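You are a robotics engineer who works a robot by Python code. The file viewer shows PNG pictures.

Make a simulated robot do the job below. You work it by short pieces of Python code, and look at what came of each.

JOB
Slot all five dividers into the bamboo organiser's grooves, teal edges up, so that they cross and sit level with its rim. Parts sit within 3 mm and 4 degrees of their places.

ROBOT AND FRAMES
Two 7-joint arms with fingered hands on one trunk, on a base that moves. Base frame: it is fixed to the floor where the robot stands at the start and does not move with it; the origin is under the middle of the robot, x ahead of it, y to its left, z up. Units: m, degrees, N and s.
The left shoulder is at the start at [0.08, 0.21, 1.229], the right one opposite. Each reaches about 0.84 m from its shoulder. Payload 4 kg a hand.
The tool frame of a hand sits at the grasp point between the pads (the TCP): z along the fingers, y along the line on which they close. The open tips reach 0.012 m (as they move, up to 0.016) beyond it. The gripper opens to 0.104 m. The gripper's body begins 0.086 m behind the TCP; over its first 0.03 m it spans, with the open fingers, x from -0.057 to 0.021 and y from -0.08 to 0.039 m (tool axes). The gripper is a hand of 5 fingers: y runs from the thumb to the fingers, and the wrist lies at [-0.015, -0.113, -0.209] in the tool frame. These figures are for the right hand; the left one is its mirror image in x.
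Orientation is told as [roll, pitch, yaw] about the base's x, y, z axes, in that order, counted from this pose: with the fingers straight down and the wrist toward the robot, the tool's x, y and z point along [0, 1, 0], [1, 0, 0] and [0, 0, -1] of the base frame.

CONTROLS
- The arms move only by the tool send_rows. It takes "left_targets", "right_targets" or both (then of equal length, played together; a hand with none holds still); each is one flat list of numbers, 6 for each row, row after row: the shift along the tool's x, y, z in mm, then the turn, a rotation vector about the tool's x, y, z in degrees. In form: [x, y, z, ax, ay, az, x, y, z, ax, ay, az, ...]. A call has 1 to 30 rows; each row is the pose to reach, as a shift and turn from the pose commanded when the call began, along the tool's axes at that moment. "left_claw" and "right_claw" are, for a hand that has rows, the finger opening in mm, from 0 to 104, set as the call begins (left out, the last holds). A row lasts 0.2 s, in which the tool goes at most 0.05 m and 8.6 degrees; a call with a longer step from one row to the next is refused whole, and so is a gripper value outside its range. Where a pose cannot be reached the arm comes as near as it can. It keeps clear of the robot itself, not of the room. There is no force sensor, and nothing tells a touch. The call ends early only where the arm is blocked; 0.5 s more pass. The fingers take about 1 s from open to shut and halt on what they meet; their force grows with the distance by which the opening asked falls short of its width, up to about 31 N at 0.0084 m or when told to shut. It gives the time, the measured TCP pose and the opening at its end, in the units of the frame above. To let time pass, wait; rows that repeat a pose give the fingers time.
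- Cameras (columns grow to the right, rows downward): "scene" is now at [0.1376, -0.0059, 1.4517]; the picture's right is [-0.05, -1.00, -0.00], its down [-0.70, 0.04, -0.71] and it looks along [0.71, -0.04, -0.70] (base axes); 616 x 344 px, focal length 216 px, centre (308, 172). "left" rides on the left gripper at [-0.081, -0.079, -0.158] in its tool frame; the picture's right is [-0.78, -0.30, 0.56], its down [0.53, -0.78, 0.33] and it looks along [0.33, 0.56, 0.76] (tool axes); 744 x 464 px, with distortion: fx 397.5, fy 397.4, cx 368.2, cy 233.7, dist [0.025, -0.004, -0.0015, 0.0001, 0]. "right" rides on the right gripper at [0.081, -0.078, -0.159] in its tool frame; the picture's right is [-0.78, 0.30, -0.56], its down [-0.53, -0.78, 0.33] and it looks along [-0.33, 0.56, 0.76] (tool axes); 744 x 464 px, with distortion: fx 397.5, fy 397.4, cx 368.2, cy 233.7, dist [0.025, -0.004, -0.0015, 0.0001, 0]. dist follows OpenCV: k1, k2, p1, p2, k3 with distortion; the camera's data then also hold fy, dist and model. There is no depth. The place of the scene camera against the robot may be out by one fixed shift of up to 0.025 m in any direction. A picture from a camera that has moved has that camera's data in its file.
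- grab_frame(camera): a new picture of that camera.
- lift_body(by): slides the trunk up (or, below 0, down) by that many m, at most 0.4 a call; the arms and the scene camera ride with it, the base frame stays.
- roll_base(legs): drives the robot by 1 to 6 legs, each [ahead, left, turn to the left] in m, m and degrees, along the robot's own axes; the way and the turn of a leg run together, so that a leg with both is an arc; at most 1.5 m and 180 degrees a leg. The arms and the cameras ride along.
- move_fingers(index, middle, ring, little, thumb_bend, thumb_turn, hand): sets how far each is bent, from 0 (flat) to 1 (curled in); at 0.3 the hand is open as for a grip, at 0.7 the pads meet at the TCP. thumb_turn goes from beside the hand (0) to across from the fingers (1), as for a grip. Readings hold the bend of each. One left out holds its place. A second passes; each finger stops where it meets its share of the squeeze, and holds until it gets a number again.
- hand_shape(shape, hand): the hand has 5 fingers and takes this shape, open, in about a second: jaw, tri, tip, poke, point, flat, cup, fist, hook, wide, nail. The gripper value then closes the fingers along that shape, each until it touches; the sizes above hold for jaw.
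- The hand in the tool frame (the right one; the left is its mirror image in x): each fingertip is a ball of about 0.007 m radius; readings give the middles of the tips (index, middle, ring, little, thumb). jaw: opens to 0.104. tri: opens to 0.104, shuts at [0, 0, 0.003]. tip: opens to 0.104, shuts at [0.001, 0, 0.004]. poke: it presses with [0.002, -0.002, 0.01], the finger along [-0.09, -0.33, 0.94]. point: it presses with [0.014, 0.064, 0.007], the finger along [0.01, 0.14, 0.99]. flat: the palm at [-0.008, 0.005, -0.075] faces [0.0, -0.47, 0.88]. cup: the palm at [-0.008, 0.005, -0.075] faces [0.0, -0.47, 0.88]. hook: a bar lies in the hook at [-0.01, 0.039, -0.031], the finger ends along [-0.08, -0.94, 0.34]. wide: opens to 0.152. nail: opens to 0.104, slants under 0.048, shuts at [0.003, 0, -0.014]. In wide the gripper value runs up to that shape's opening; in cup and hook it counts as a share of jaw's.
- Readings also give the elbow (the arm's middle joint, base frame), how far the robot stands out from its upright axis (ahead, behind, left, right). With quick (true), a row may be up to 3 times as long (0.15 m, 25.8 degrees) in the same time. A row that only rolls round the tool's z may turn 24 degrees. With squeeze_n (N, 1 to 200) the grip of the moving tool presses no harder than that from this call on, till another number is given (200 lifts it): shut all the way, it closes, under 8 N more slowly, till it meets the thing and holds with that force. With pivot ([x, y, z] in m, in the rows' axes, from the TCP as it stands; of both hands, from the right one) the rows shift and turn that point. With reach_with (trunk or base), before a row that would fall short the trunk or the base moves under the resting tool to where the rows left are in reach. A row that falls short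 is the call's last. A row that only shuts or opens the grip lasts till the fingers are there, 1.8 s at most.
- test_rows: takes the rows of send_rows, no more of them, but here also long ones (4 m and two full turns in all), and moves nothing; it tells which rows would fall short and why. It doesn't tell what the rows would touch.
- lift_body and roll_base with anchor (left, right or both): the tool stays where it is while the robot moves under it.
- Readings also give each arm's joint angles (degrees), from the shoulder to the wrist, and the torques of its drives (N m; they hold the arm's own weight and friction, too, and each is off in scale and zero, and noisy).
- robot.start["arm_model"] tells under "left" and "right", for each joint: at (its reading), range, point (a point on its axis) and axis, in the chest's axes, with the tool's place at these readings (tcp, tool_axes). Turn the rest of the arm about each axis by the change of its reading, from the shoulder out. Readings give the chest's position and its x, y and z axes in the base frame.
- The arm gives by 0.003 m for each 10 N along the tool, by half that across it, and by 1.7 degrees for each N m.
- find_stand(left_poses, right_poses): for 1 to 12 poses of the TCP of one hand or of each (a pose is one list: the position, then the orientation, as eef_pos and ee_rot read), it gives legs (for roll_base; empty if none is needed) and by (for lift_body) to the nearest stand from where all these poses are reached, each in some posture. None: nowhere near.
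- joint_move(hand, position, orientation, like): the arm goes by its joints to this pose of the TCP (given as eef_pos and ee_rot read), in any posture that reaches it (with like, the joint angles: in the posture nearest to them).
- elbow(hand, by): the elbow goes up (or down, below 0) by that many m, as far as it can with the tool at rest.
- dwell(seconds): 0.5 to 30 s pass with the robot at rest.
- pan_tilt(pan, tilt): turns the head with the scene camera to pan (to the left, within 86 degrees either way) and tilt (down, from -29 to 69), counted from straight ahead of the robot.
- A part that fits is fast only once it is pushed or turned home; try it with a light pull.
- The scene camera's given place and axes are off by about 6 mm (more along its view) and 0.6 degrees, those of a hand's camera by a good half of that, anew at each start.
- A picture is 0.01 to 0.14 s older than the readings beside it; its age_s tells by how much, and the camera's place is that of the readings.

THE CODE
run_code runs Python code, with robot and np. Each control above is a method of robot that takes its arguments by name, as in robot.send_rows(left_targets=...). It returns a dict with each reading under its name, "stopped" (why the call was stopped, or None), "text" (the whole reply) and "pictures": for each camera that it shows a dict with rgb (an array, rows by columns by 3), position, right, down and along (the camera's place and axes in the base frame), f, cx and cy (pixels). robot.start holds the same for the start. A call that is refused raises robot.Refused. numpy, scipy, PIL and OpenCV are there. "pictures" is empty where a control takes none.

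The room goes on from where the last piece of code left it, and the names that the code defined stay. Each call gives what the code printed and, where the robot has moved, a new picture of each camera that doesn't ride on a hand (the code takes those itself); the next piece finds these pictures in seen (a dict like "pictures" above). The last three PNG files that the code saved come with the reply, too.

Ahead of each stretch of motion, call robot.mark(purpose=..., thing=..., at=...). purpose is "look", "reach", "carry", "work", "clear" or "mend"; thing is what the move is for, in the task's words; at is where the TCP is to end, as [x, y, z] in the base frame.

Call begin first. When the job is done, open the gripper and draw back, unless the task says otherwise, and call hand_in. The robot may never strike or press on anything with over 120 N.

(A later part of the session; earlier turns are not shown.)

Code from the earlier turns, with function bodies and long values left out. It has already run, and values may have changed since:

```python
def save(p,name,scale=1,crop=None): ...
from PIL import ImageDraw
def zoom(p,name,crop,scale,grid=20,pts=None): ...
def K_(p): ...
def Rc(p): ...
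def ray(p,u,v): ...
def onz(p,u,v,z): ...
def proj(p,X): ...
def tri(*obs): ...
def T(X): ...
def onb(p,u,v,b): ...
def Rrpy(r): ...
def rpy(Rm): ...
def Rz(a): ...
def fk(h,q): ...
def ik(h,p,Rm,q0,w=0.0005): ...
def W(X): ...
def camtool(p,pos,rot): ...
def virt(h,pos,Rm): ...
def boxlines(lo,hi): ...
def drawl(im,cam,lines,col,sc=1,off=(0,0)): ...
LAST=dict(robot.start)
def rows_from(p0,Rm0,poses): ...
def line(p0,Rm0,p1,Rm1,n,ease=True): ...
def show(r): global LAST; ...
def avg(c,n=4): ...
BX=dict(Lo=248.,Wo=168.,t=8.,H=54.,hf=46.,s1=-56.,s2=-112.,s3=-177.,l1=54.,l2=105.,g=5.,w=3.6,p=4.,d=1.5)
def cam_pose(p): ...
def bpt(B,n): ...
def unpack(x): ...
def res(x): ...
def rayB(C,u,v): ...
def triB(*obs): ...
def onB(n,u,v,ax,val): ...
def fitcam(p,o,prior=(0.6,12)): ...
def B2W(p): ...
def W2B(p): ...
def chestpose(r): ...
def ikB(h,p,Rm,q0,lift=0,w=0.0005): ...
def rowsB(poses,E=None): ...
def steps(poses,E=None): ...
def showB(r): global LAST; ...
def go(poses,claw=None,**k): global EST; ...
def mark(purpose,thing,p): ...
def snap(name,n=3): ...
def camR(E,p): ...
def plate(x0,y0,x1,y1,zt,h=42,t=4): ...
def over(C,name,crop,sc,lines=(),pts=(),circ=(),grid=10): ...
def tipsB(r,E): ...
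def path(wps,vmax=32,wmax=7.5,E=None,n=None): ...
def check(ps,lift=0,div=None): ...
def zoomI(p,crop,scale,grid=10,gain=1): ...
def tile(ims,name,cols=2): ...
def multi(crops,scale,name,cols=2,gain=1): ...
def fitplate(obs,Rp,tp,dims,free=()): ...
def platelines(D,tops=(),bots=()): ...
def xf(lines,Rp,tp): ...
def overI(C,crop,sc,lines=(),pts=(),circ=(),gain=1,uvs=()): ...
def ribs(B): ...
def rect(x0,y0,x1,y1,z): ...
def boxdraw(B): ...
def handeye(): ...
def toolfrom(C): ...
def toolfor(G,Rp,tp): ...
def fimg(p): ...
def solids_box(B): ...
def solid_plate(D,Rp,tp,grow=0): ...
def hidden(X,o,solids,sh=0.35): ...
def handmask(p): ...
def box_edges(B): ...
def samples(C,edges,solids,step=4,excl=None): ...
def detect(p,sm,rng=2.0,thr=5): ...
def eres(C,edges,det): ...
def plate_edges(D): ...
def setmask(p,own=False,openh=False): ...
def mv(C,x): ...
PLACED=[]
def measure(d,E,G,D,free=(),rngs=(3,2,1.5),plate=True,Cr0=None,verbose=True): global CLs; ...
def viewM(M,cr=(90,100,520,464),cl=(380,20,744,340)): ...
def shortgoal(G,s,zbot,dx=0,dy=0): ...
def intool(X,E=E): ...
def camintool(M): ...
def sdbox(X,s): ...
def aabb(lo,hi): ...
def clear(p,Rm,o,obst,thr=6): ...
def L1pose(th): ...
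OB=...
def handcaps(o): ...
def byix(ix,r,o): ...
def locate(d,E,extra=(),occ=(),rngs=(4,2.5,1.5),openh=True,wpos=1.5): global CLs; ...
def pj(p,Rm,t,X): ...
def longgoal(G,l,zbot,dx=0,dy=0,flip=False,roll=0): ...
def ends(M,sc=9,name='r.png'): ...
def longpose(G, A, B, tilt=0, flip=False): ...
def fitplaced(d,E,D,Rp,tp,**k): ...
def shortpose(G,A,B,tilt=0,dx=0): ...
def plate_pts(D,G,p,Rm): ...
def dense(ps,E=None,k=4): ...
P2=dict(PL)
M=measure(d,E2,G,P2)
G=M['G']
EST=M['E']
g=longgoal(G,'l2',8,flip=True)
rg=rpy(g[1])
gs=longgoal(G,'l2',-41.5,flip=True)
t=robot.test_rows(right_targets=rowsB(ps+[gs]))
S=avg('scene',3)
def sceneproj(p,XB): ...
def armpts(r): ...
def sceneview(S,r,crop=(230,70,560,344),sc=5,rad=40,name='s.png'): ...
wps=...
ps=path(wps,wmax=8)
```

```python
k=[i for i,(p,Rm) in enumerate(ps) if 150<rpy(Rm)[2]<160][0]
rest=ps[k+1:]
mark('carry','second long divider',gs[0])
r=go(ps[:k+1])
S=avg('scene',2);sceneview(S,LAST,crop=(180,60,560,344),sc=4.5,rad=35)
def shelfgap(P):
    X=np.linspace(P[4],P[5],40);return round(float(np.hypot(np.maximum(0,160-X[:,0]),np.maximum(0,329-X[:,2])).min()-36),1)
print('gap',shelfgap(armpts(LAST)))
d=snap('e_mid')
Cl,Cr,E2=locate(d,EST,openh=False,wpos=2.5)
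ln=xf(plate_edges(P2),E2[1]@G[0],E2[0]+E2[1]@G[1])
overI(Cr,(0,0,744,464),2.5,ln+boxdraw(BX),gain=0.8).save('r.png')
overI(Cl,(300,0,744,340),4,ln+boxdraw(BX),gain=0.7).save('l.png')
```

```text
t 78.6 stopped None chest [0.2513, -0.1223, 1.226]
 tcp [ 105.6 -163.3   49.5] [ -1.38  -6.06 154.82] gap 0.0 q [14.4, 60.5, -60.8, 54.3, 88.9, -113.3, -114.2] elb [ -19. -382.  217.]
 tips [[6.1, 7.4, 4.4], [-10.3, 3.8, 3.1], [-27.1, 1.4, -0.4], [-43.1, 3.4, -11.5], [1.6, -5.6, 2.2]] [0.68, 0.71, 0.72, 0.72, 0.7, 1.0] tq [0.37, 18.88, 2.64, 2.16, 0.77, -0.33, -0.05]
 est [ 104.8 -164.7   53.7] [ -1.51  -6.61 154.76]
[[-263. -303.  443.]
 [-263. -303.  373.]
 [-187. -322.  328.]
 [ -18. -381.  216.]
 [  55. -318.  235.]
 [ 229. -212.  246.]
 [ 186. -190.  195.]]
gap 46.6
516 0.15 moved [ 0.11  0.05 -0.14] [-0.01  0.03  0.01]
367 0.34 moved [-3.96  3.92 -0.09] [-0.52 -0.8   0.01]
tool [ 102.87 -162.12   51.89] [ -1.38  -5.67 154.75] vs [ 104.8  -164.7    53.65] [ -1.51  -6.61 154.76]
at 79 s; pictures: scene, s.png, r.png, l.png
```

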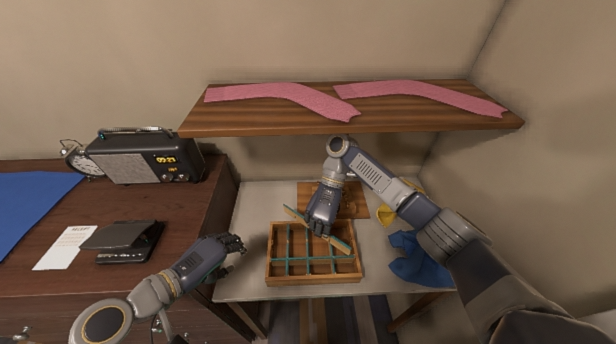

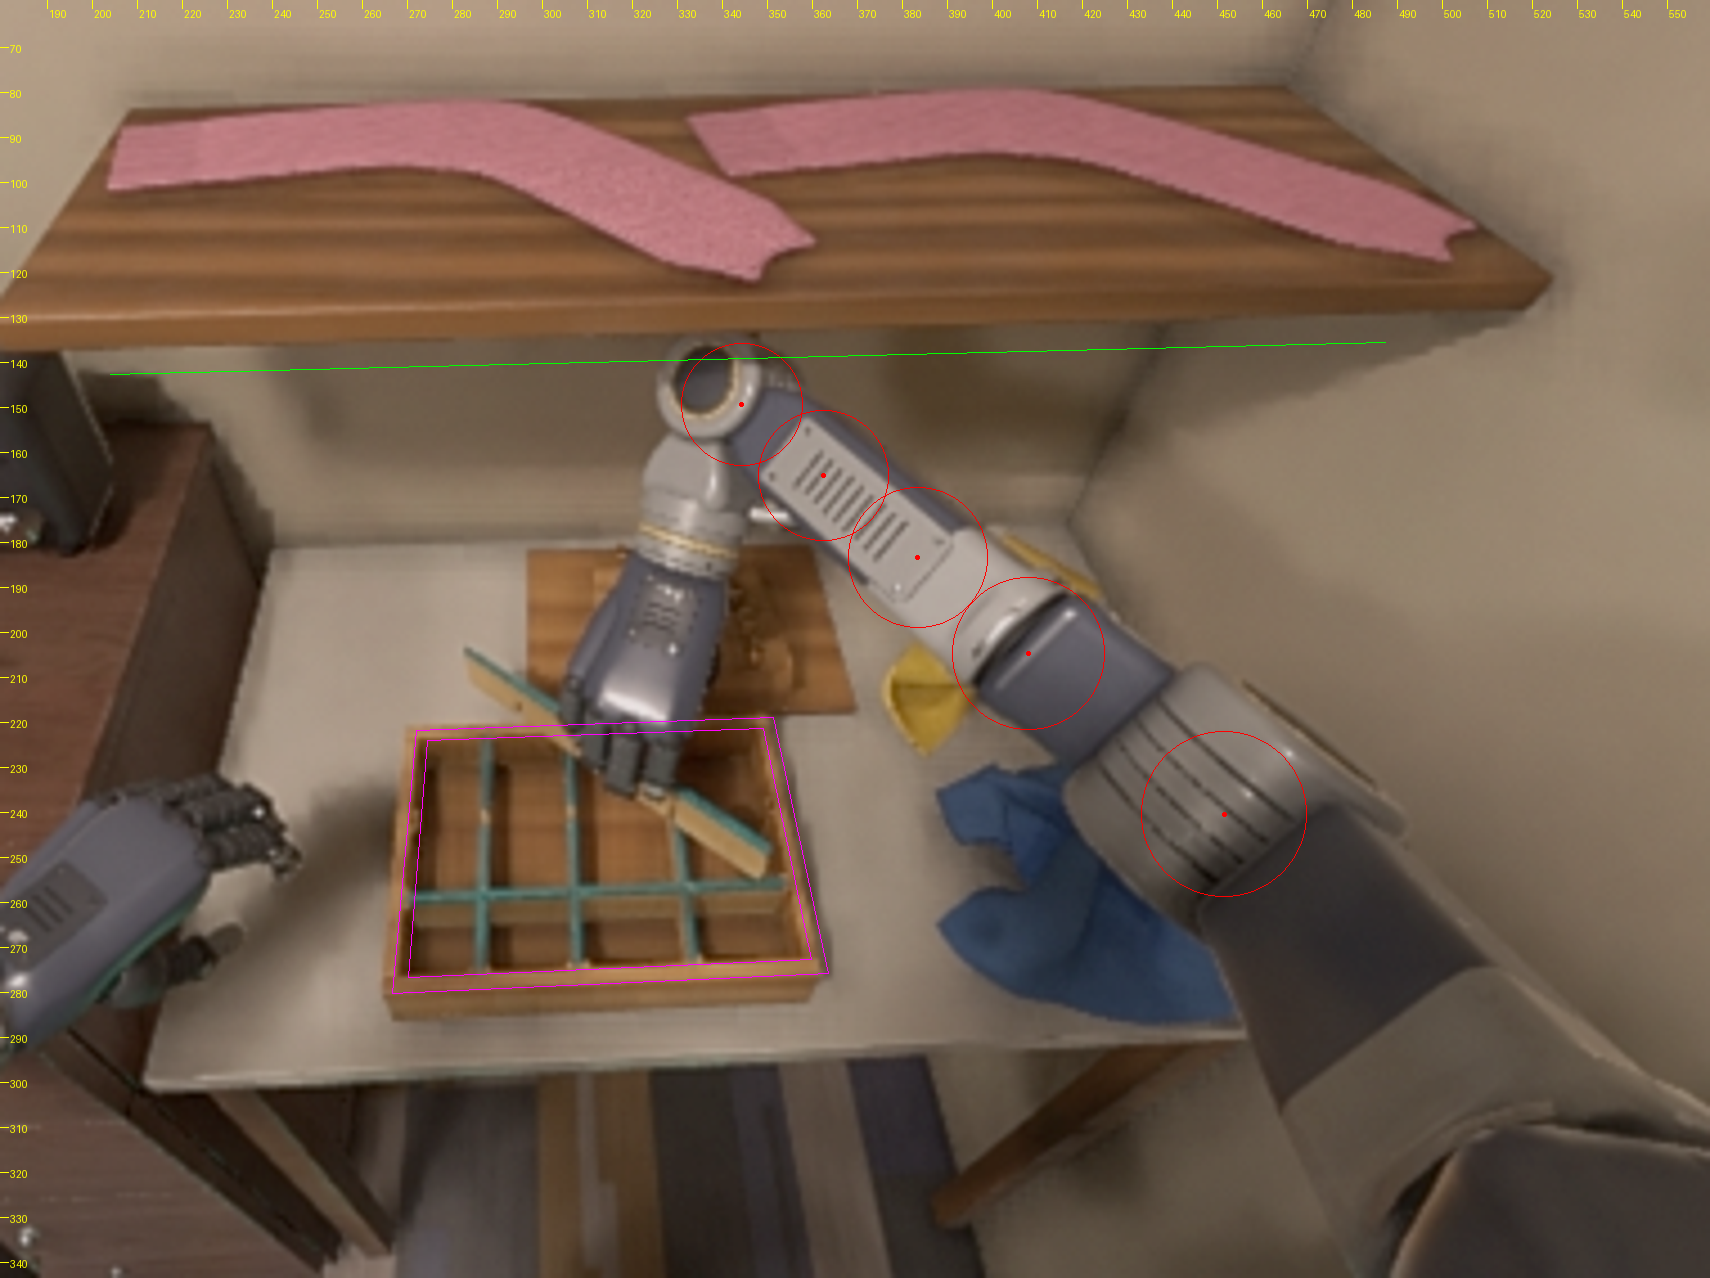

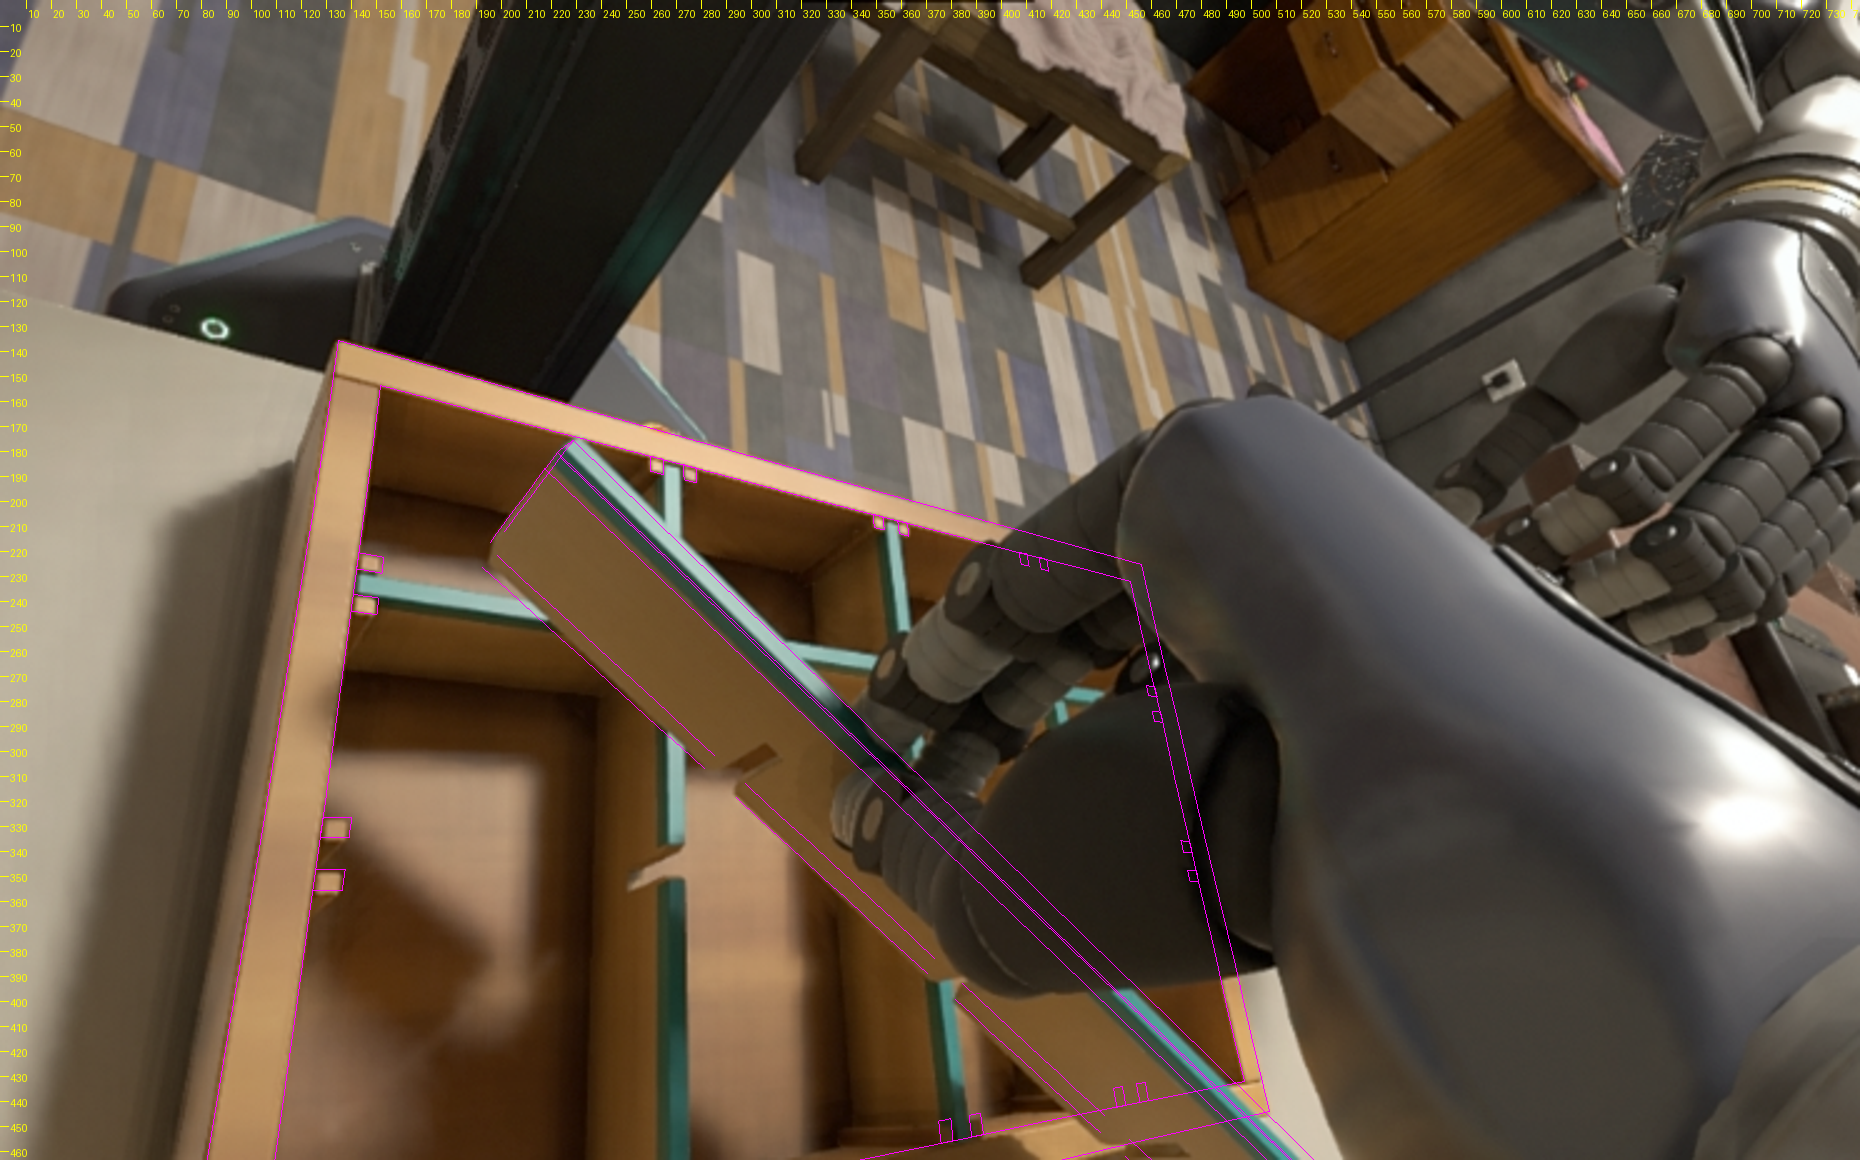

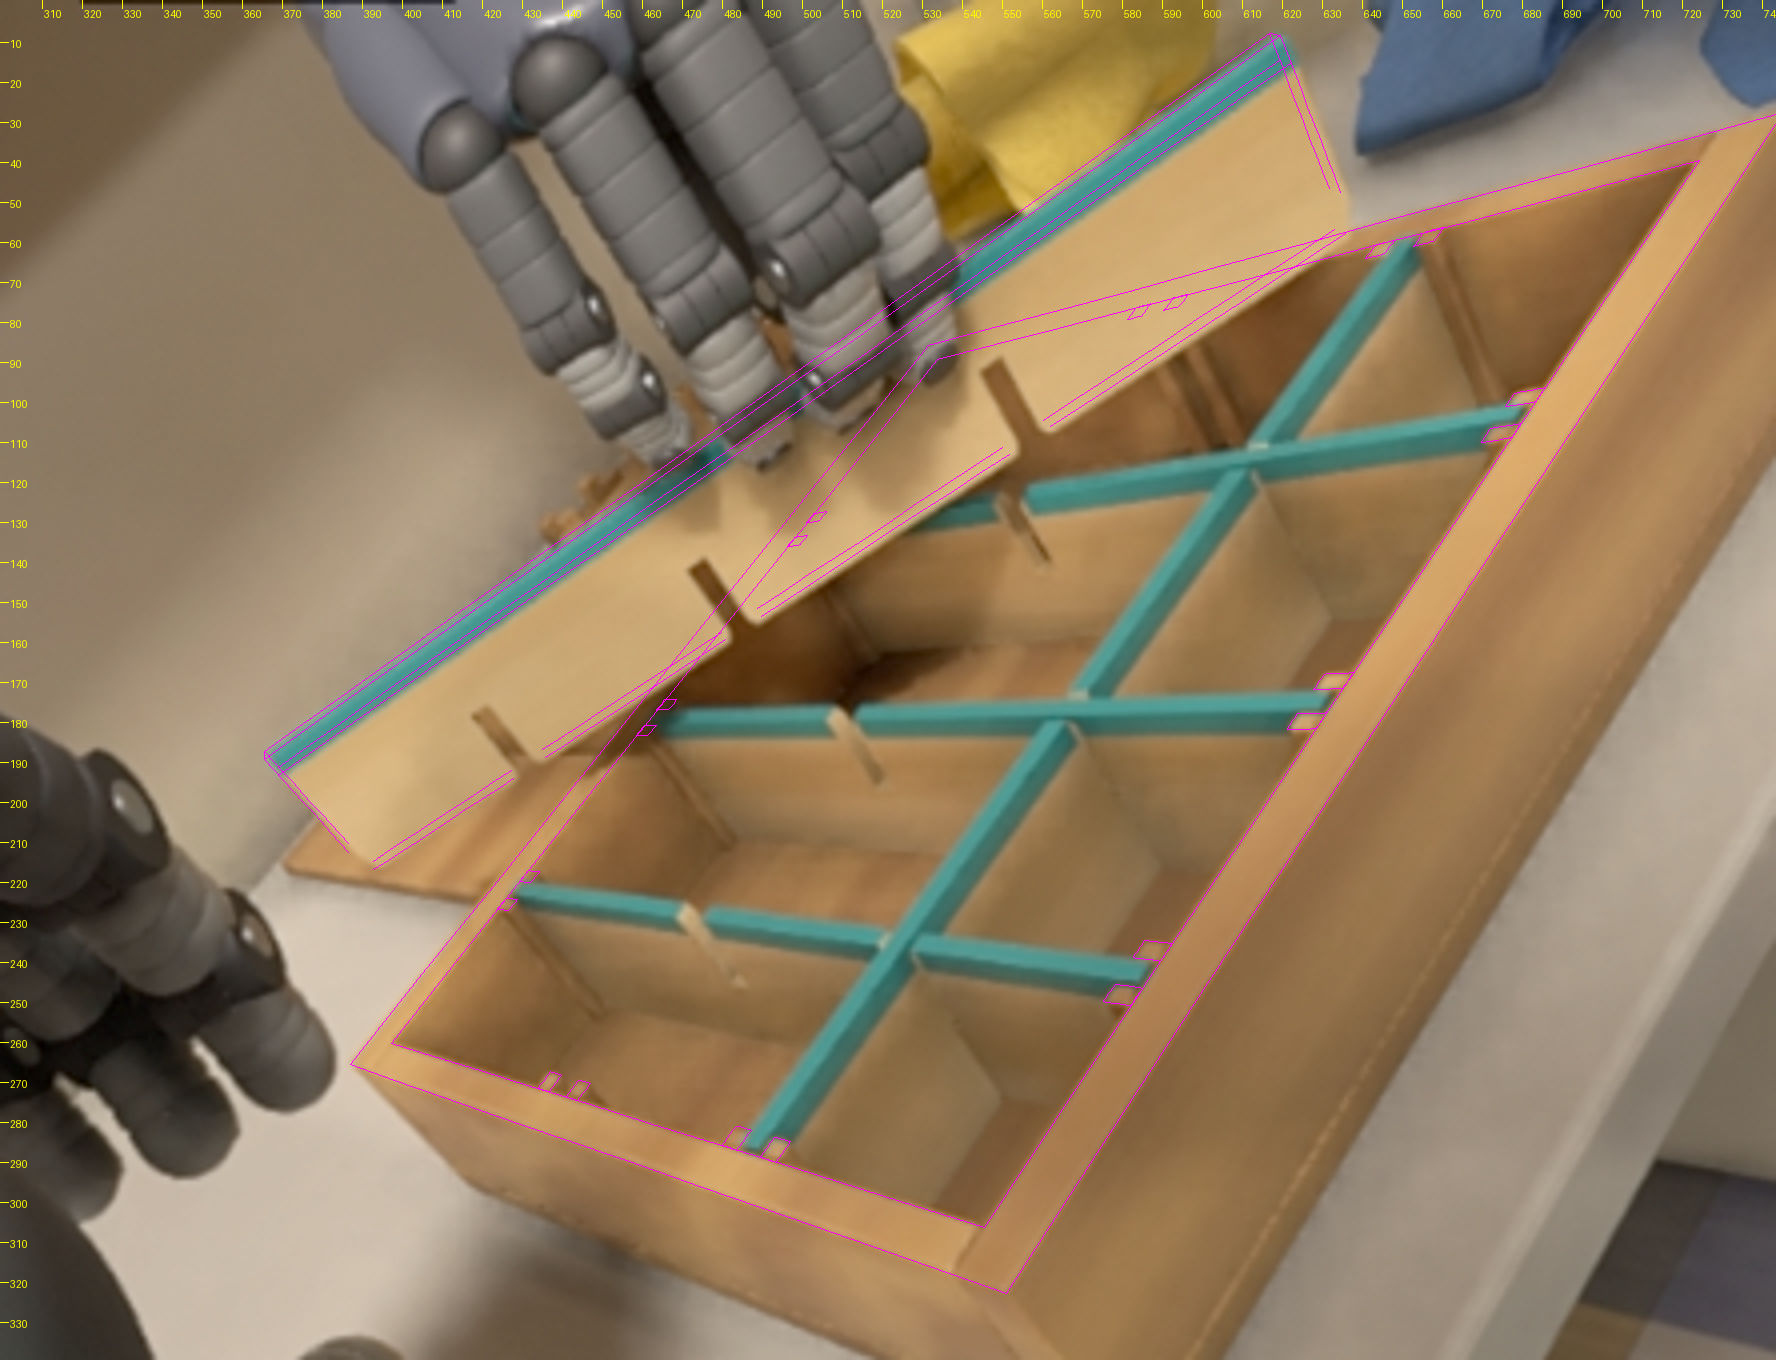

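```python
M=measure(d,E2,G,P2,rngs=(4,3,2,1.5))
G=M['G'];EST=M['E'];CLs=M['Cl'][1:]
g=longgoal(G,'l2',9,flip=True);rg=rpy(g[1]);rg[2]%=360;print(g[0],rg)
ps=path([(g[0],rg)],wmax=7)
q=np.array(LAST['right_joint angles'])
for p,Rm in ps:
    q,e,pts=ikB('right',p,Rm,q);print(p.round(),rpy(Rm).round(1),q.round(),round(e,3),shelfgap(pts),plate_pts(P2,G,p,Rm)[:,2].min().round(1))
t=robot.test_rows(right_targets=rowsB(ps+[longgoal(G,'l2',-41.5,flip=True)]));print(t['text'][:300])
if 'every row is in reach' in t['text']:
    r=go(ps)
    S=avg('scene',2);sceneview(S,LAST,crop=(180,60,560,344),sc=4.5,rad=35)
    print('gap',shelfgap(armpts(LAST)))
    d=snap('e_hov')
    Cl,Cr,E2=locate(d,EST,openh=False,wpos=2.5,rngs=(6,4,2.5,1.5))
    ln=xf(plate_edges(P2),E2[1]@G[0],E2[0]+E2[1]@G[1])
    overI(Cr,(0,0,744,464),2.5,ln+boxdraw(BX),gain=0.8).save('r.png')
    overI(Cl,(300,0,744,340),4,ln+boxdraw(BX),gain=0.7).save('l.png')
```

```text
n [483, 365, 333, 241] med [0.15, 0.4, 0.14, 0.11]
left cam moved [ 0.11  0.12 -0.2 ] [-0.02  0.02 -0.01]
tool [ 102.18 -162.08   51.14] [ -1.51  -5.7  154.82] vs [ 102.87 -162.12   51.89] [ -1.38  -5.67 154.75]
plate rpy [  0.15   2.27 140.02] {} grip [ 8.1   1.21 14.71] [81.04 20.69 -6.03]
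  A top [  49.36 -226.94   57.06]
  A bot [  50.55 -228.07   15.59]
  B top [201.65 -45.35  56.44]
  B bot [202.84 -46.48  14.98]
[ 104.5538 -162.7894   44.848 ] [ -2.2451  -7.8539 194.885 ]
[ 103. -162.   50.] [ -1.6  -6.1 161.5] [  12.   63.  -64.   51.   90. -115. -120.] 0.0 46.5 13.9
[ 103. -162.   49.] [ -1.8  -6.4 168.2] [  10.   66.  -71.   48.   95. -115. -126.] 0.0 44.4 12.9
[ 103. -162.   48.] [ -1.9  -6.8 174.9] [   8.   70.  -78.   45.   99. -115. -133.] 0.0 39.4 11.9
[ 104. -163.   47.] [  -2.    -7.1 -178.5] [   6.   73.  -85.   43.  104. -115. -140.] 0.0 34.0 11.0
[ 104. -163.   46.] [  -2.1   -7.5 -171.8] [   3.   76.  -92.   41.  107. -115. -146.] 0.0 29.0 10.0
[ 105. -163.   45.] [  -2.2   -7.9 -165.1] [   1.   78.  -99.   39.  110. -115. -153.] 0.0 25.1 9.0
every row is in reach
right fingertips at the last pose, as now bent (base frame): [[0.689, -0.018, 0.843], [0.682, -0.003, 0.845], [0.674, 0.013, 0.848], [0.665, 0.025, 0.861], [0.697, -0.006, 0.844]]
t 80.3 stopped None chest [0.2513, -0.124, 1.2252]
 tcp [ 106.4 -164.8   42.9] [  -1.92   -7.86 -165.37] gap 0.0 q [0.7, 77.7, -97.9, 39.2, 109.6, -115.2, -152.8] elb [  29. -324.  310.]
 tips [[6.0, 7.1, 4.3], [-11.4, 3.9, 2.6], [-27.3, 1.3, -0.1], [-43.1, 3.4, -11.5], [1.3, -6.5, 1.8]] [0.69, 0.71, 0.72, 0.72, 0.7, 1.0] tq [0.77, 21.67, 2.46, 0.36, 0.37, -0.87, 0.0]
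 est [ 104.6 -162.8   44.8] [  -2.25   -7.85 -165.12]
[[-264. -305.  442.]
 [-264. -305.  372.]
 [-176. -305.  353.]
 [  30. -325.  311.]
 [  88. -249.  287.]
 [ 239. -122.  236.]
 [ 191. -132.  186.]]
gap 26.7
521 0.16 moved [0.66 0.42 0.28] [-0.03  0.11 -0.04]
365 0.24 moved [-2.14 -0.88 -0.23] [-0.18 -0.19 -0.21]
tool [ 103.11 -163.69   44.07] [  -2.02   -7.71 -165.36] vs [ 104.55 -162.79   44.85] [  -2.25   -7.85 -165.12]
at 80 s; pictures: scene, s.png, r.png, l.png
```

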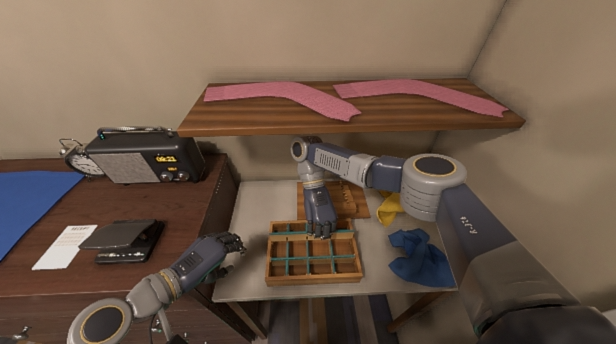

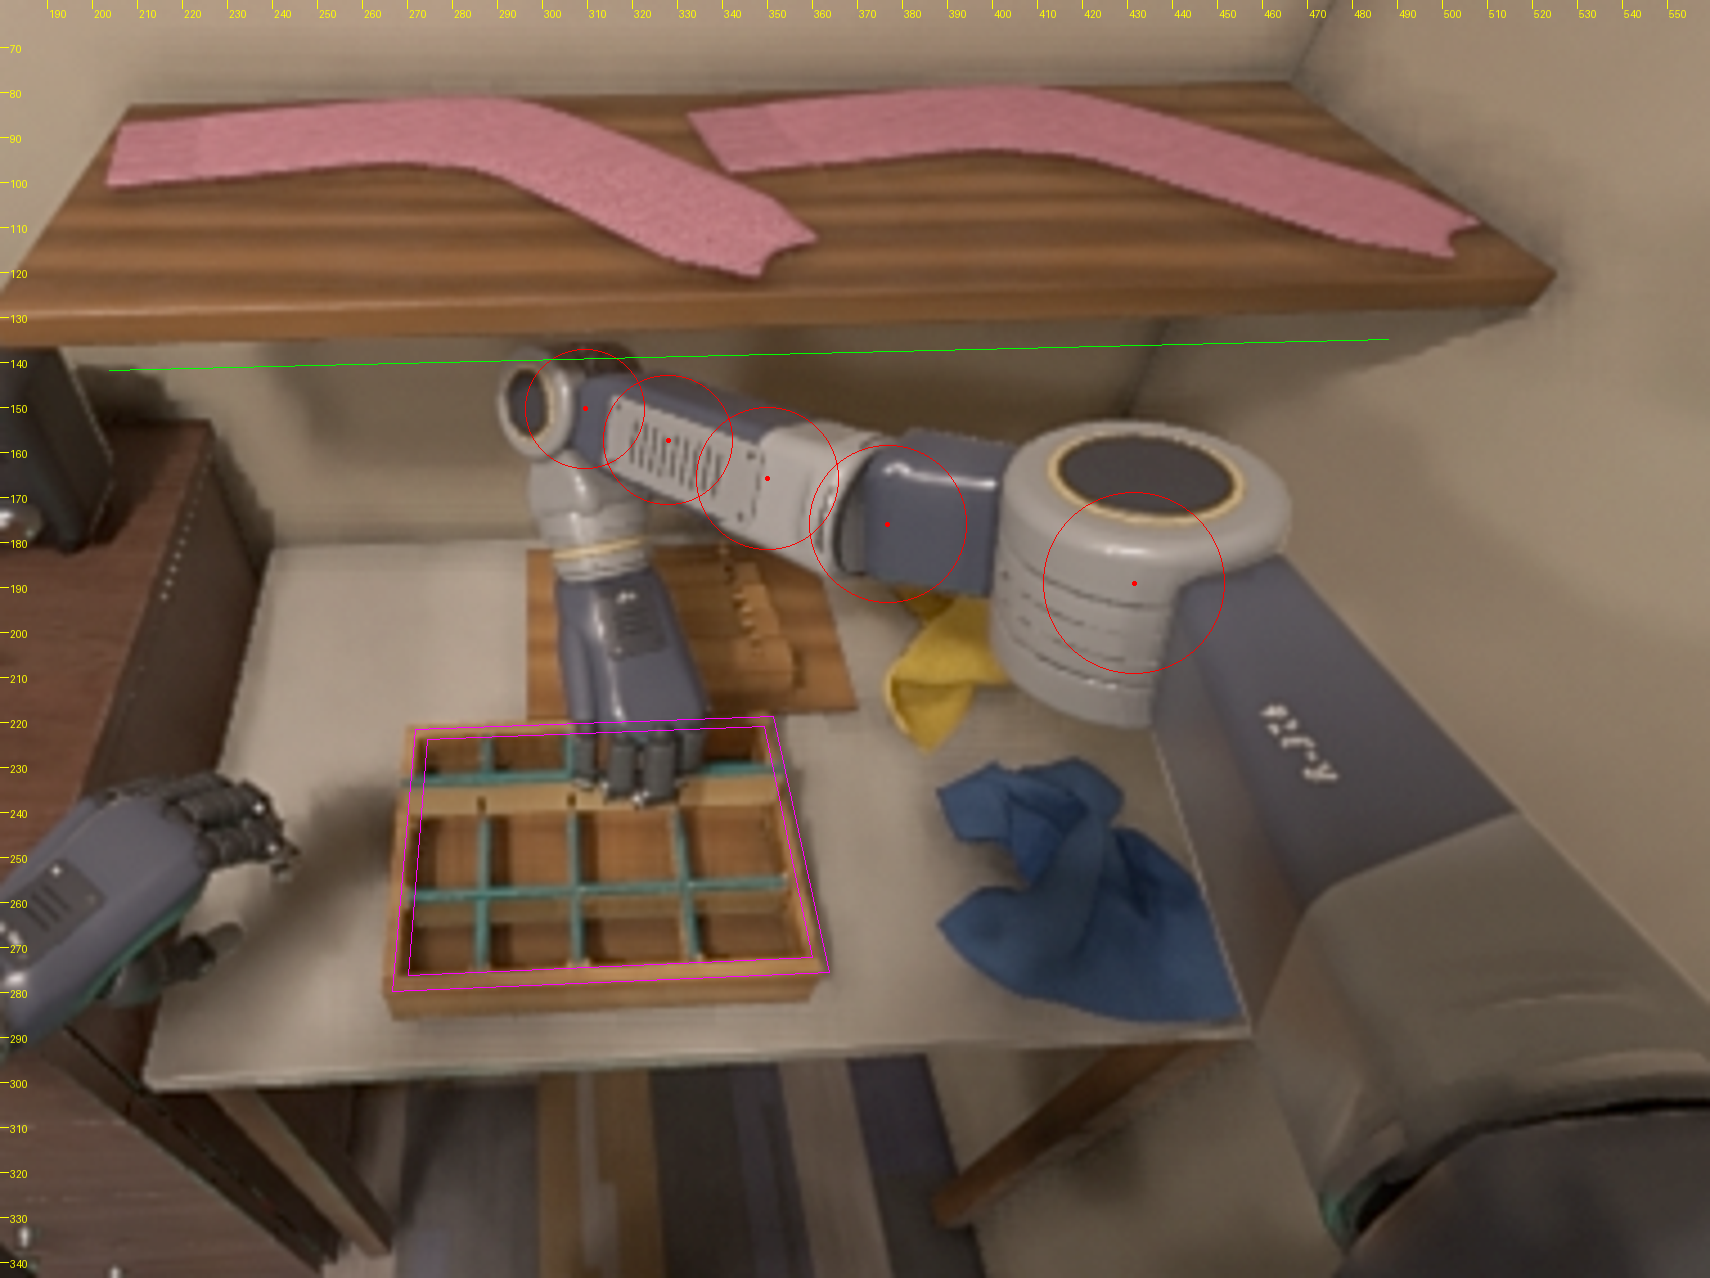

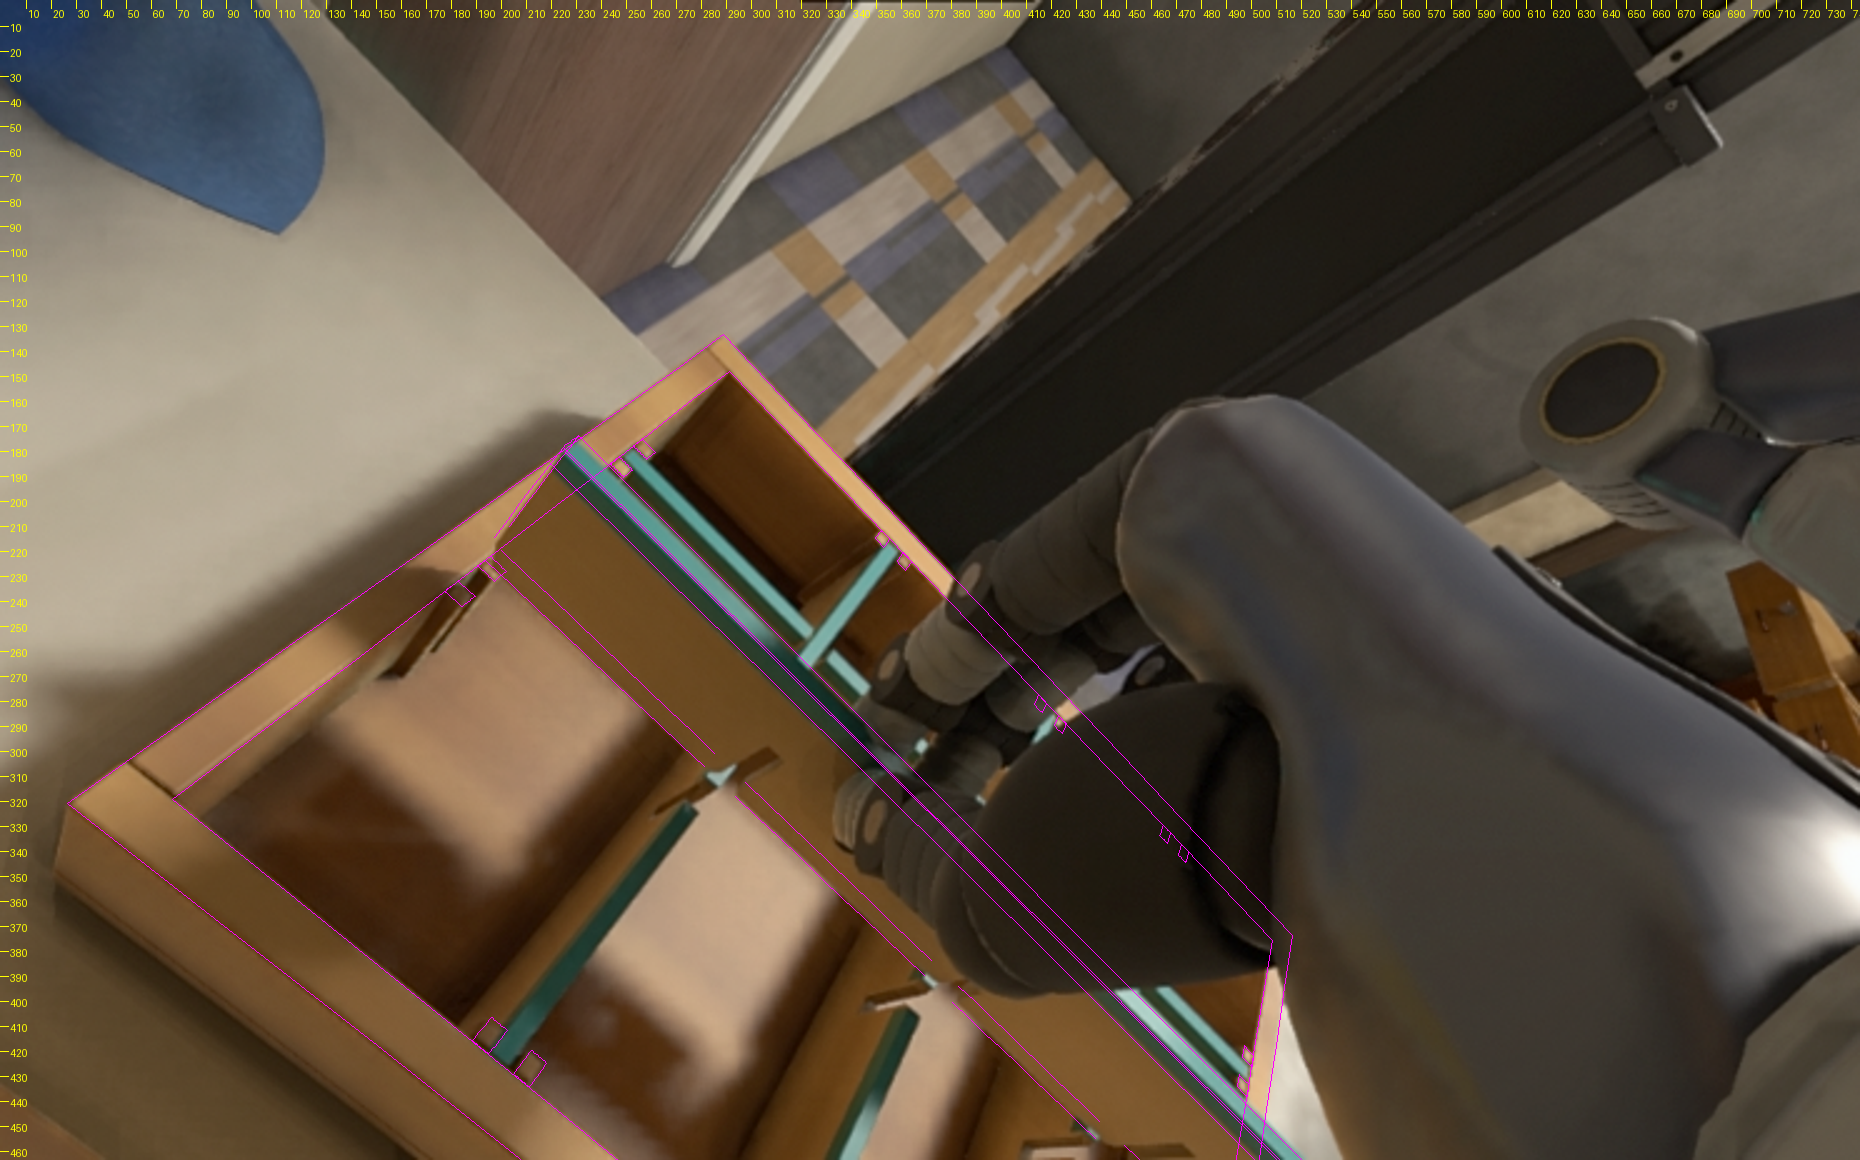

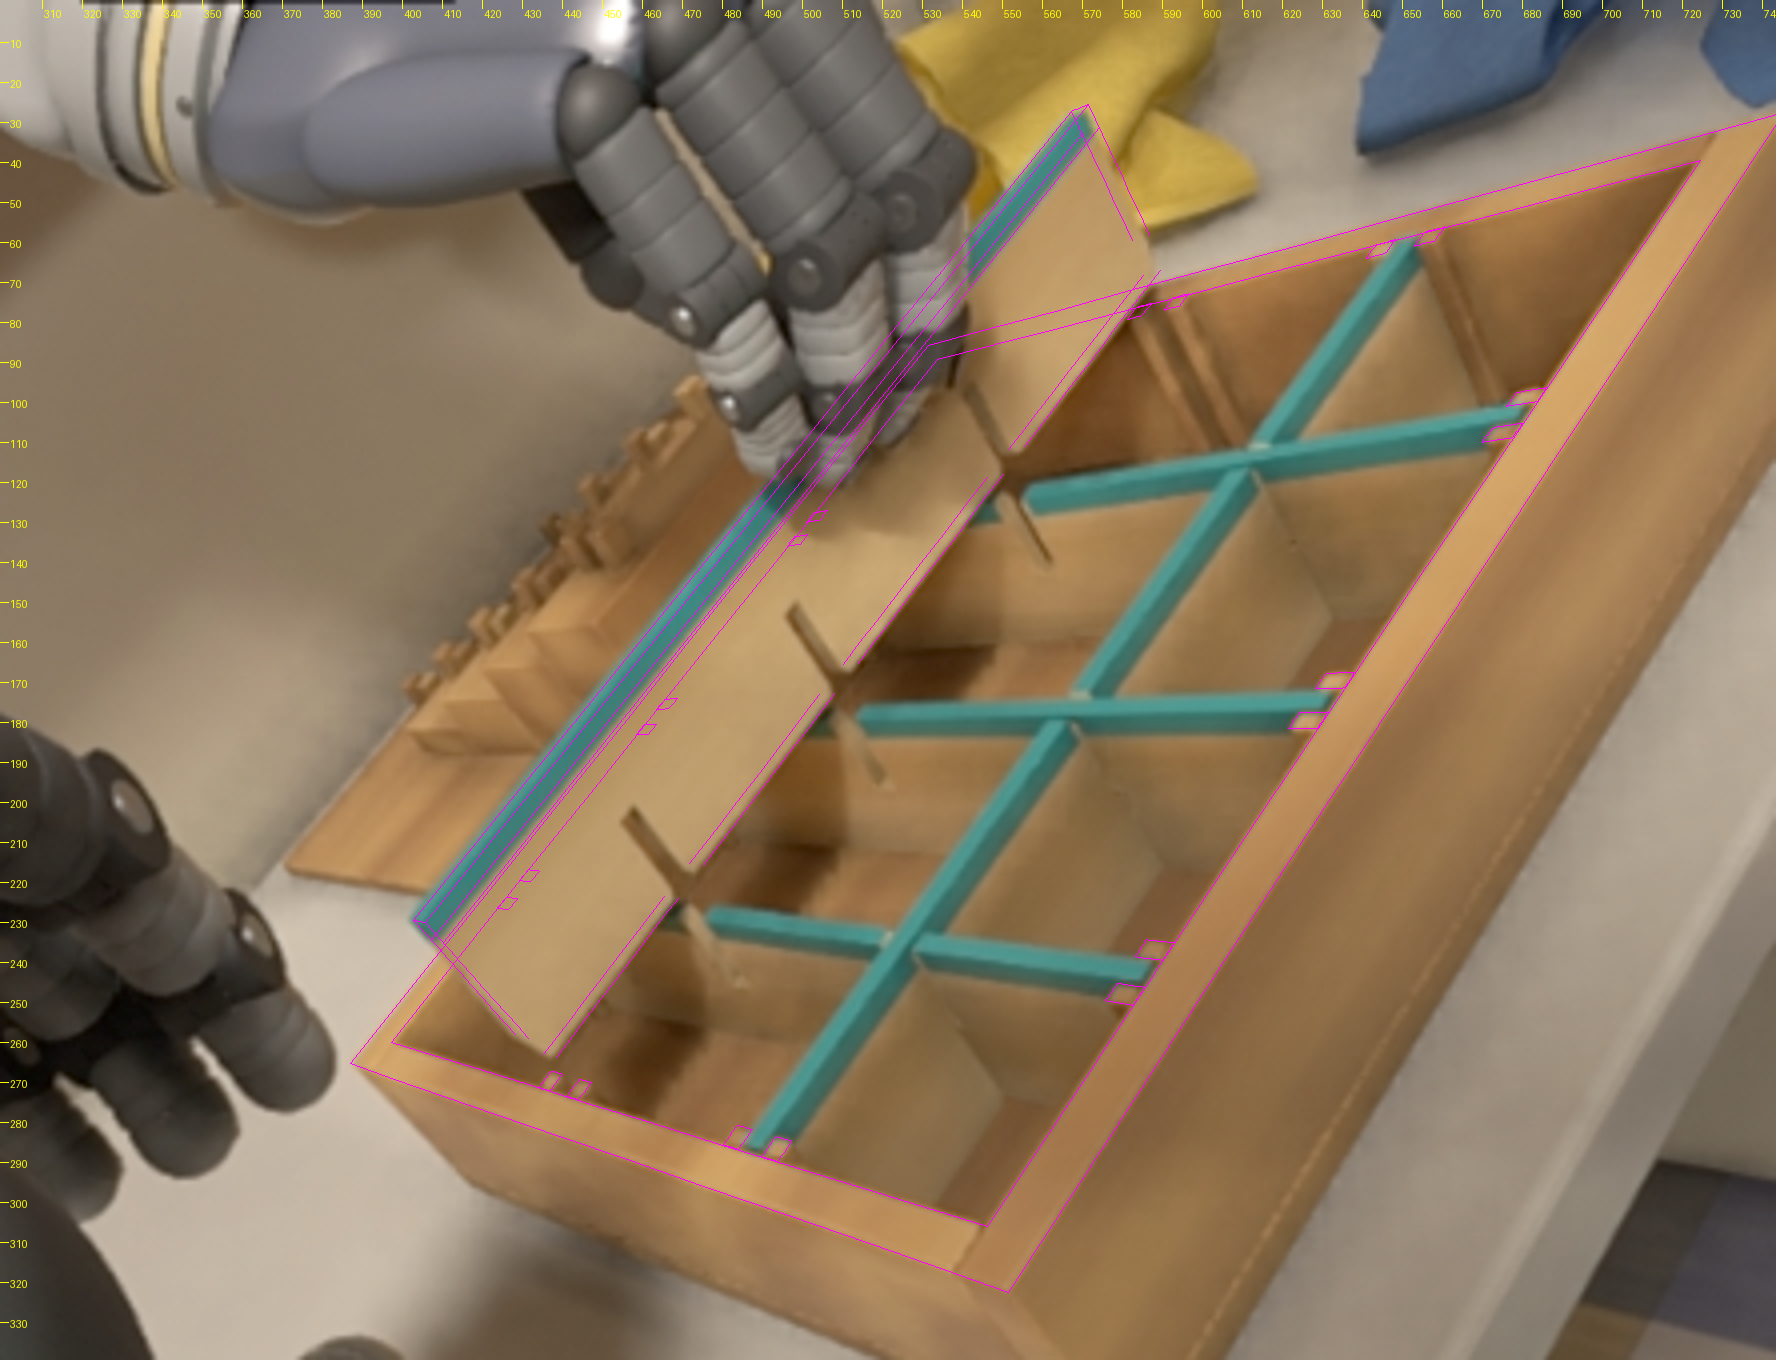

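```python
M=measure(d,E2,G,P2,rngs=(4,3,2,1.5))
viewM(M,cr=(100,130,540,464),cl=(380,10,680,300))
print([ (q[2].round(2),rpy(q[1]).round(2)) for q in PLACED])
ends(M,name='e.png')
```

```text
n [473, 345, 263, 309] med [0.14, 0.24, 0.09, 0.09]
left cam moved [-0.11  0.28  0.2 ] [ 0.01 -0.03  0.  ]
tool [ 103.12 -163.69   44.08] [  -2.02   -7.72 -165.35] vs [ 103.11 -163.69   44.07] [  -2.02   -7.71 -165.36]
plate rpy [ -0.22  -0.32 179.95] {} grip [ 7.64  0.76 14.53] [80.52 19.91 -5.86]
  A top [ 104.82 -246.63   49.74]
  A bot [ 104.59 -246.47    8.24]
  B top [105.03  -9.63  50.65]
  B bot [104.8   -9.47   9.15]
[(array([  9.59, -56.04,   0.39]), array([ 0.03, -0.19, 89.96])), (array([54.45, -9.4 ,  0.2 ]), array([0., 0., 0.])), (array([   9.79, -113.64,    0.46]), array([ 0.04, -0.09, 89.95])), (array([   9.71, -182.21,    0.33]), array([-0.01, -0.05, 90.  ]))]
at 80 s; pictures: r.png, l.png, e.png
```

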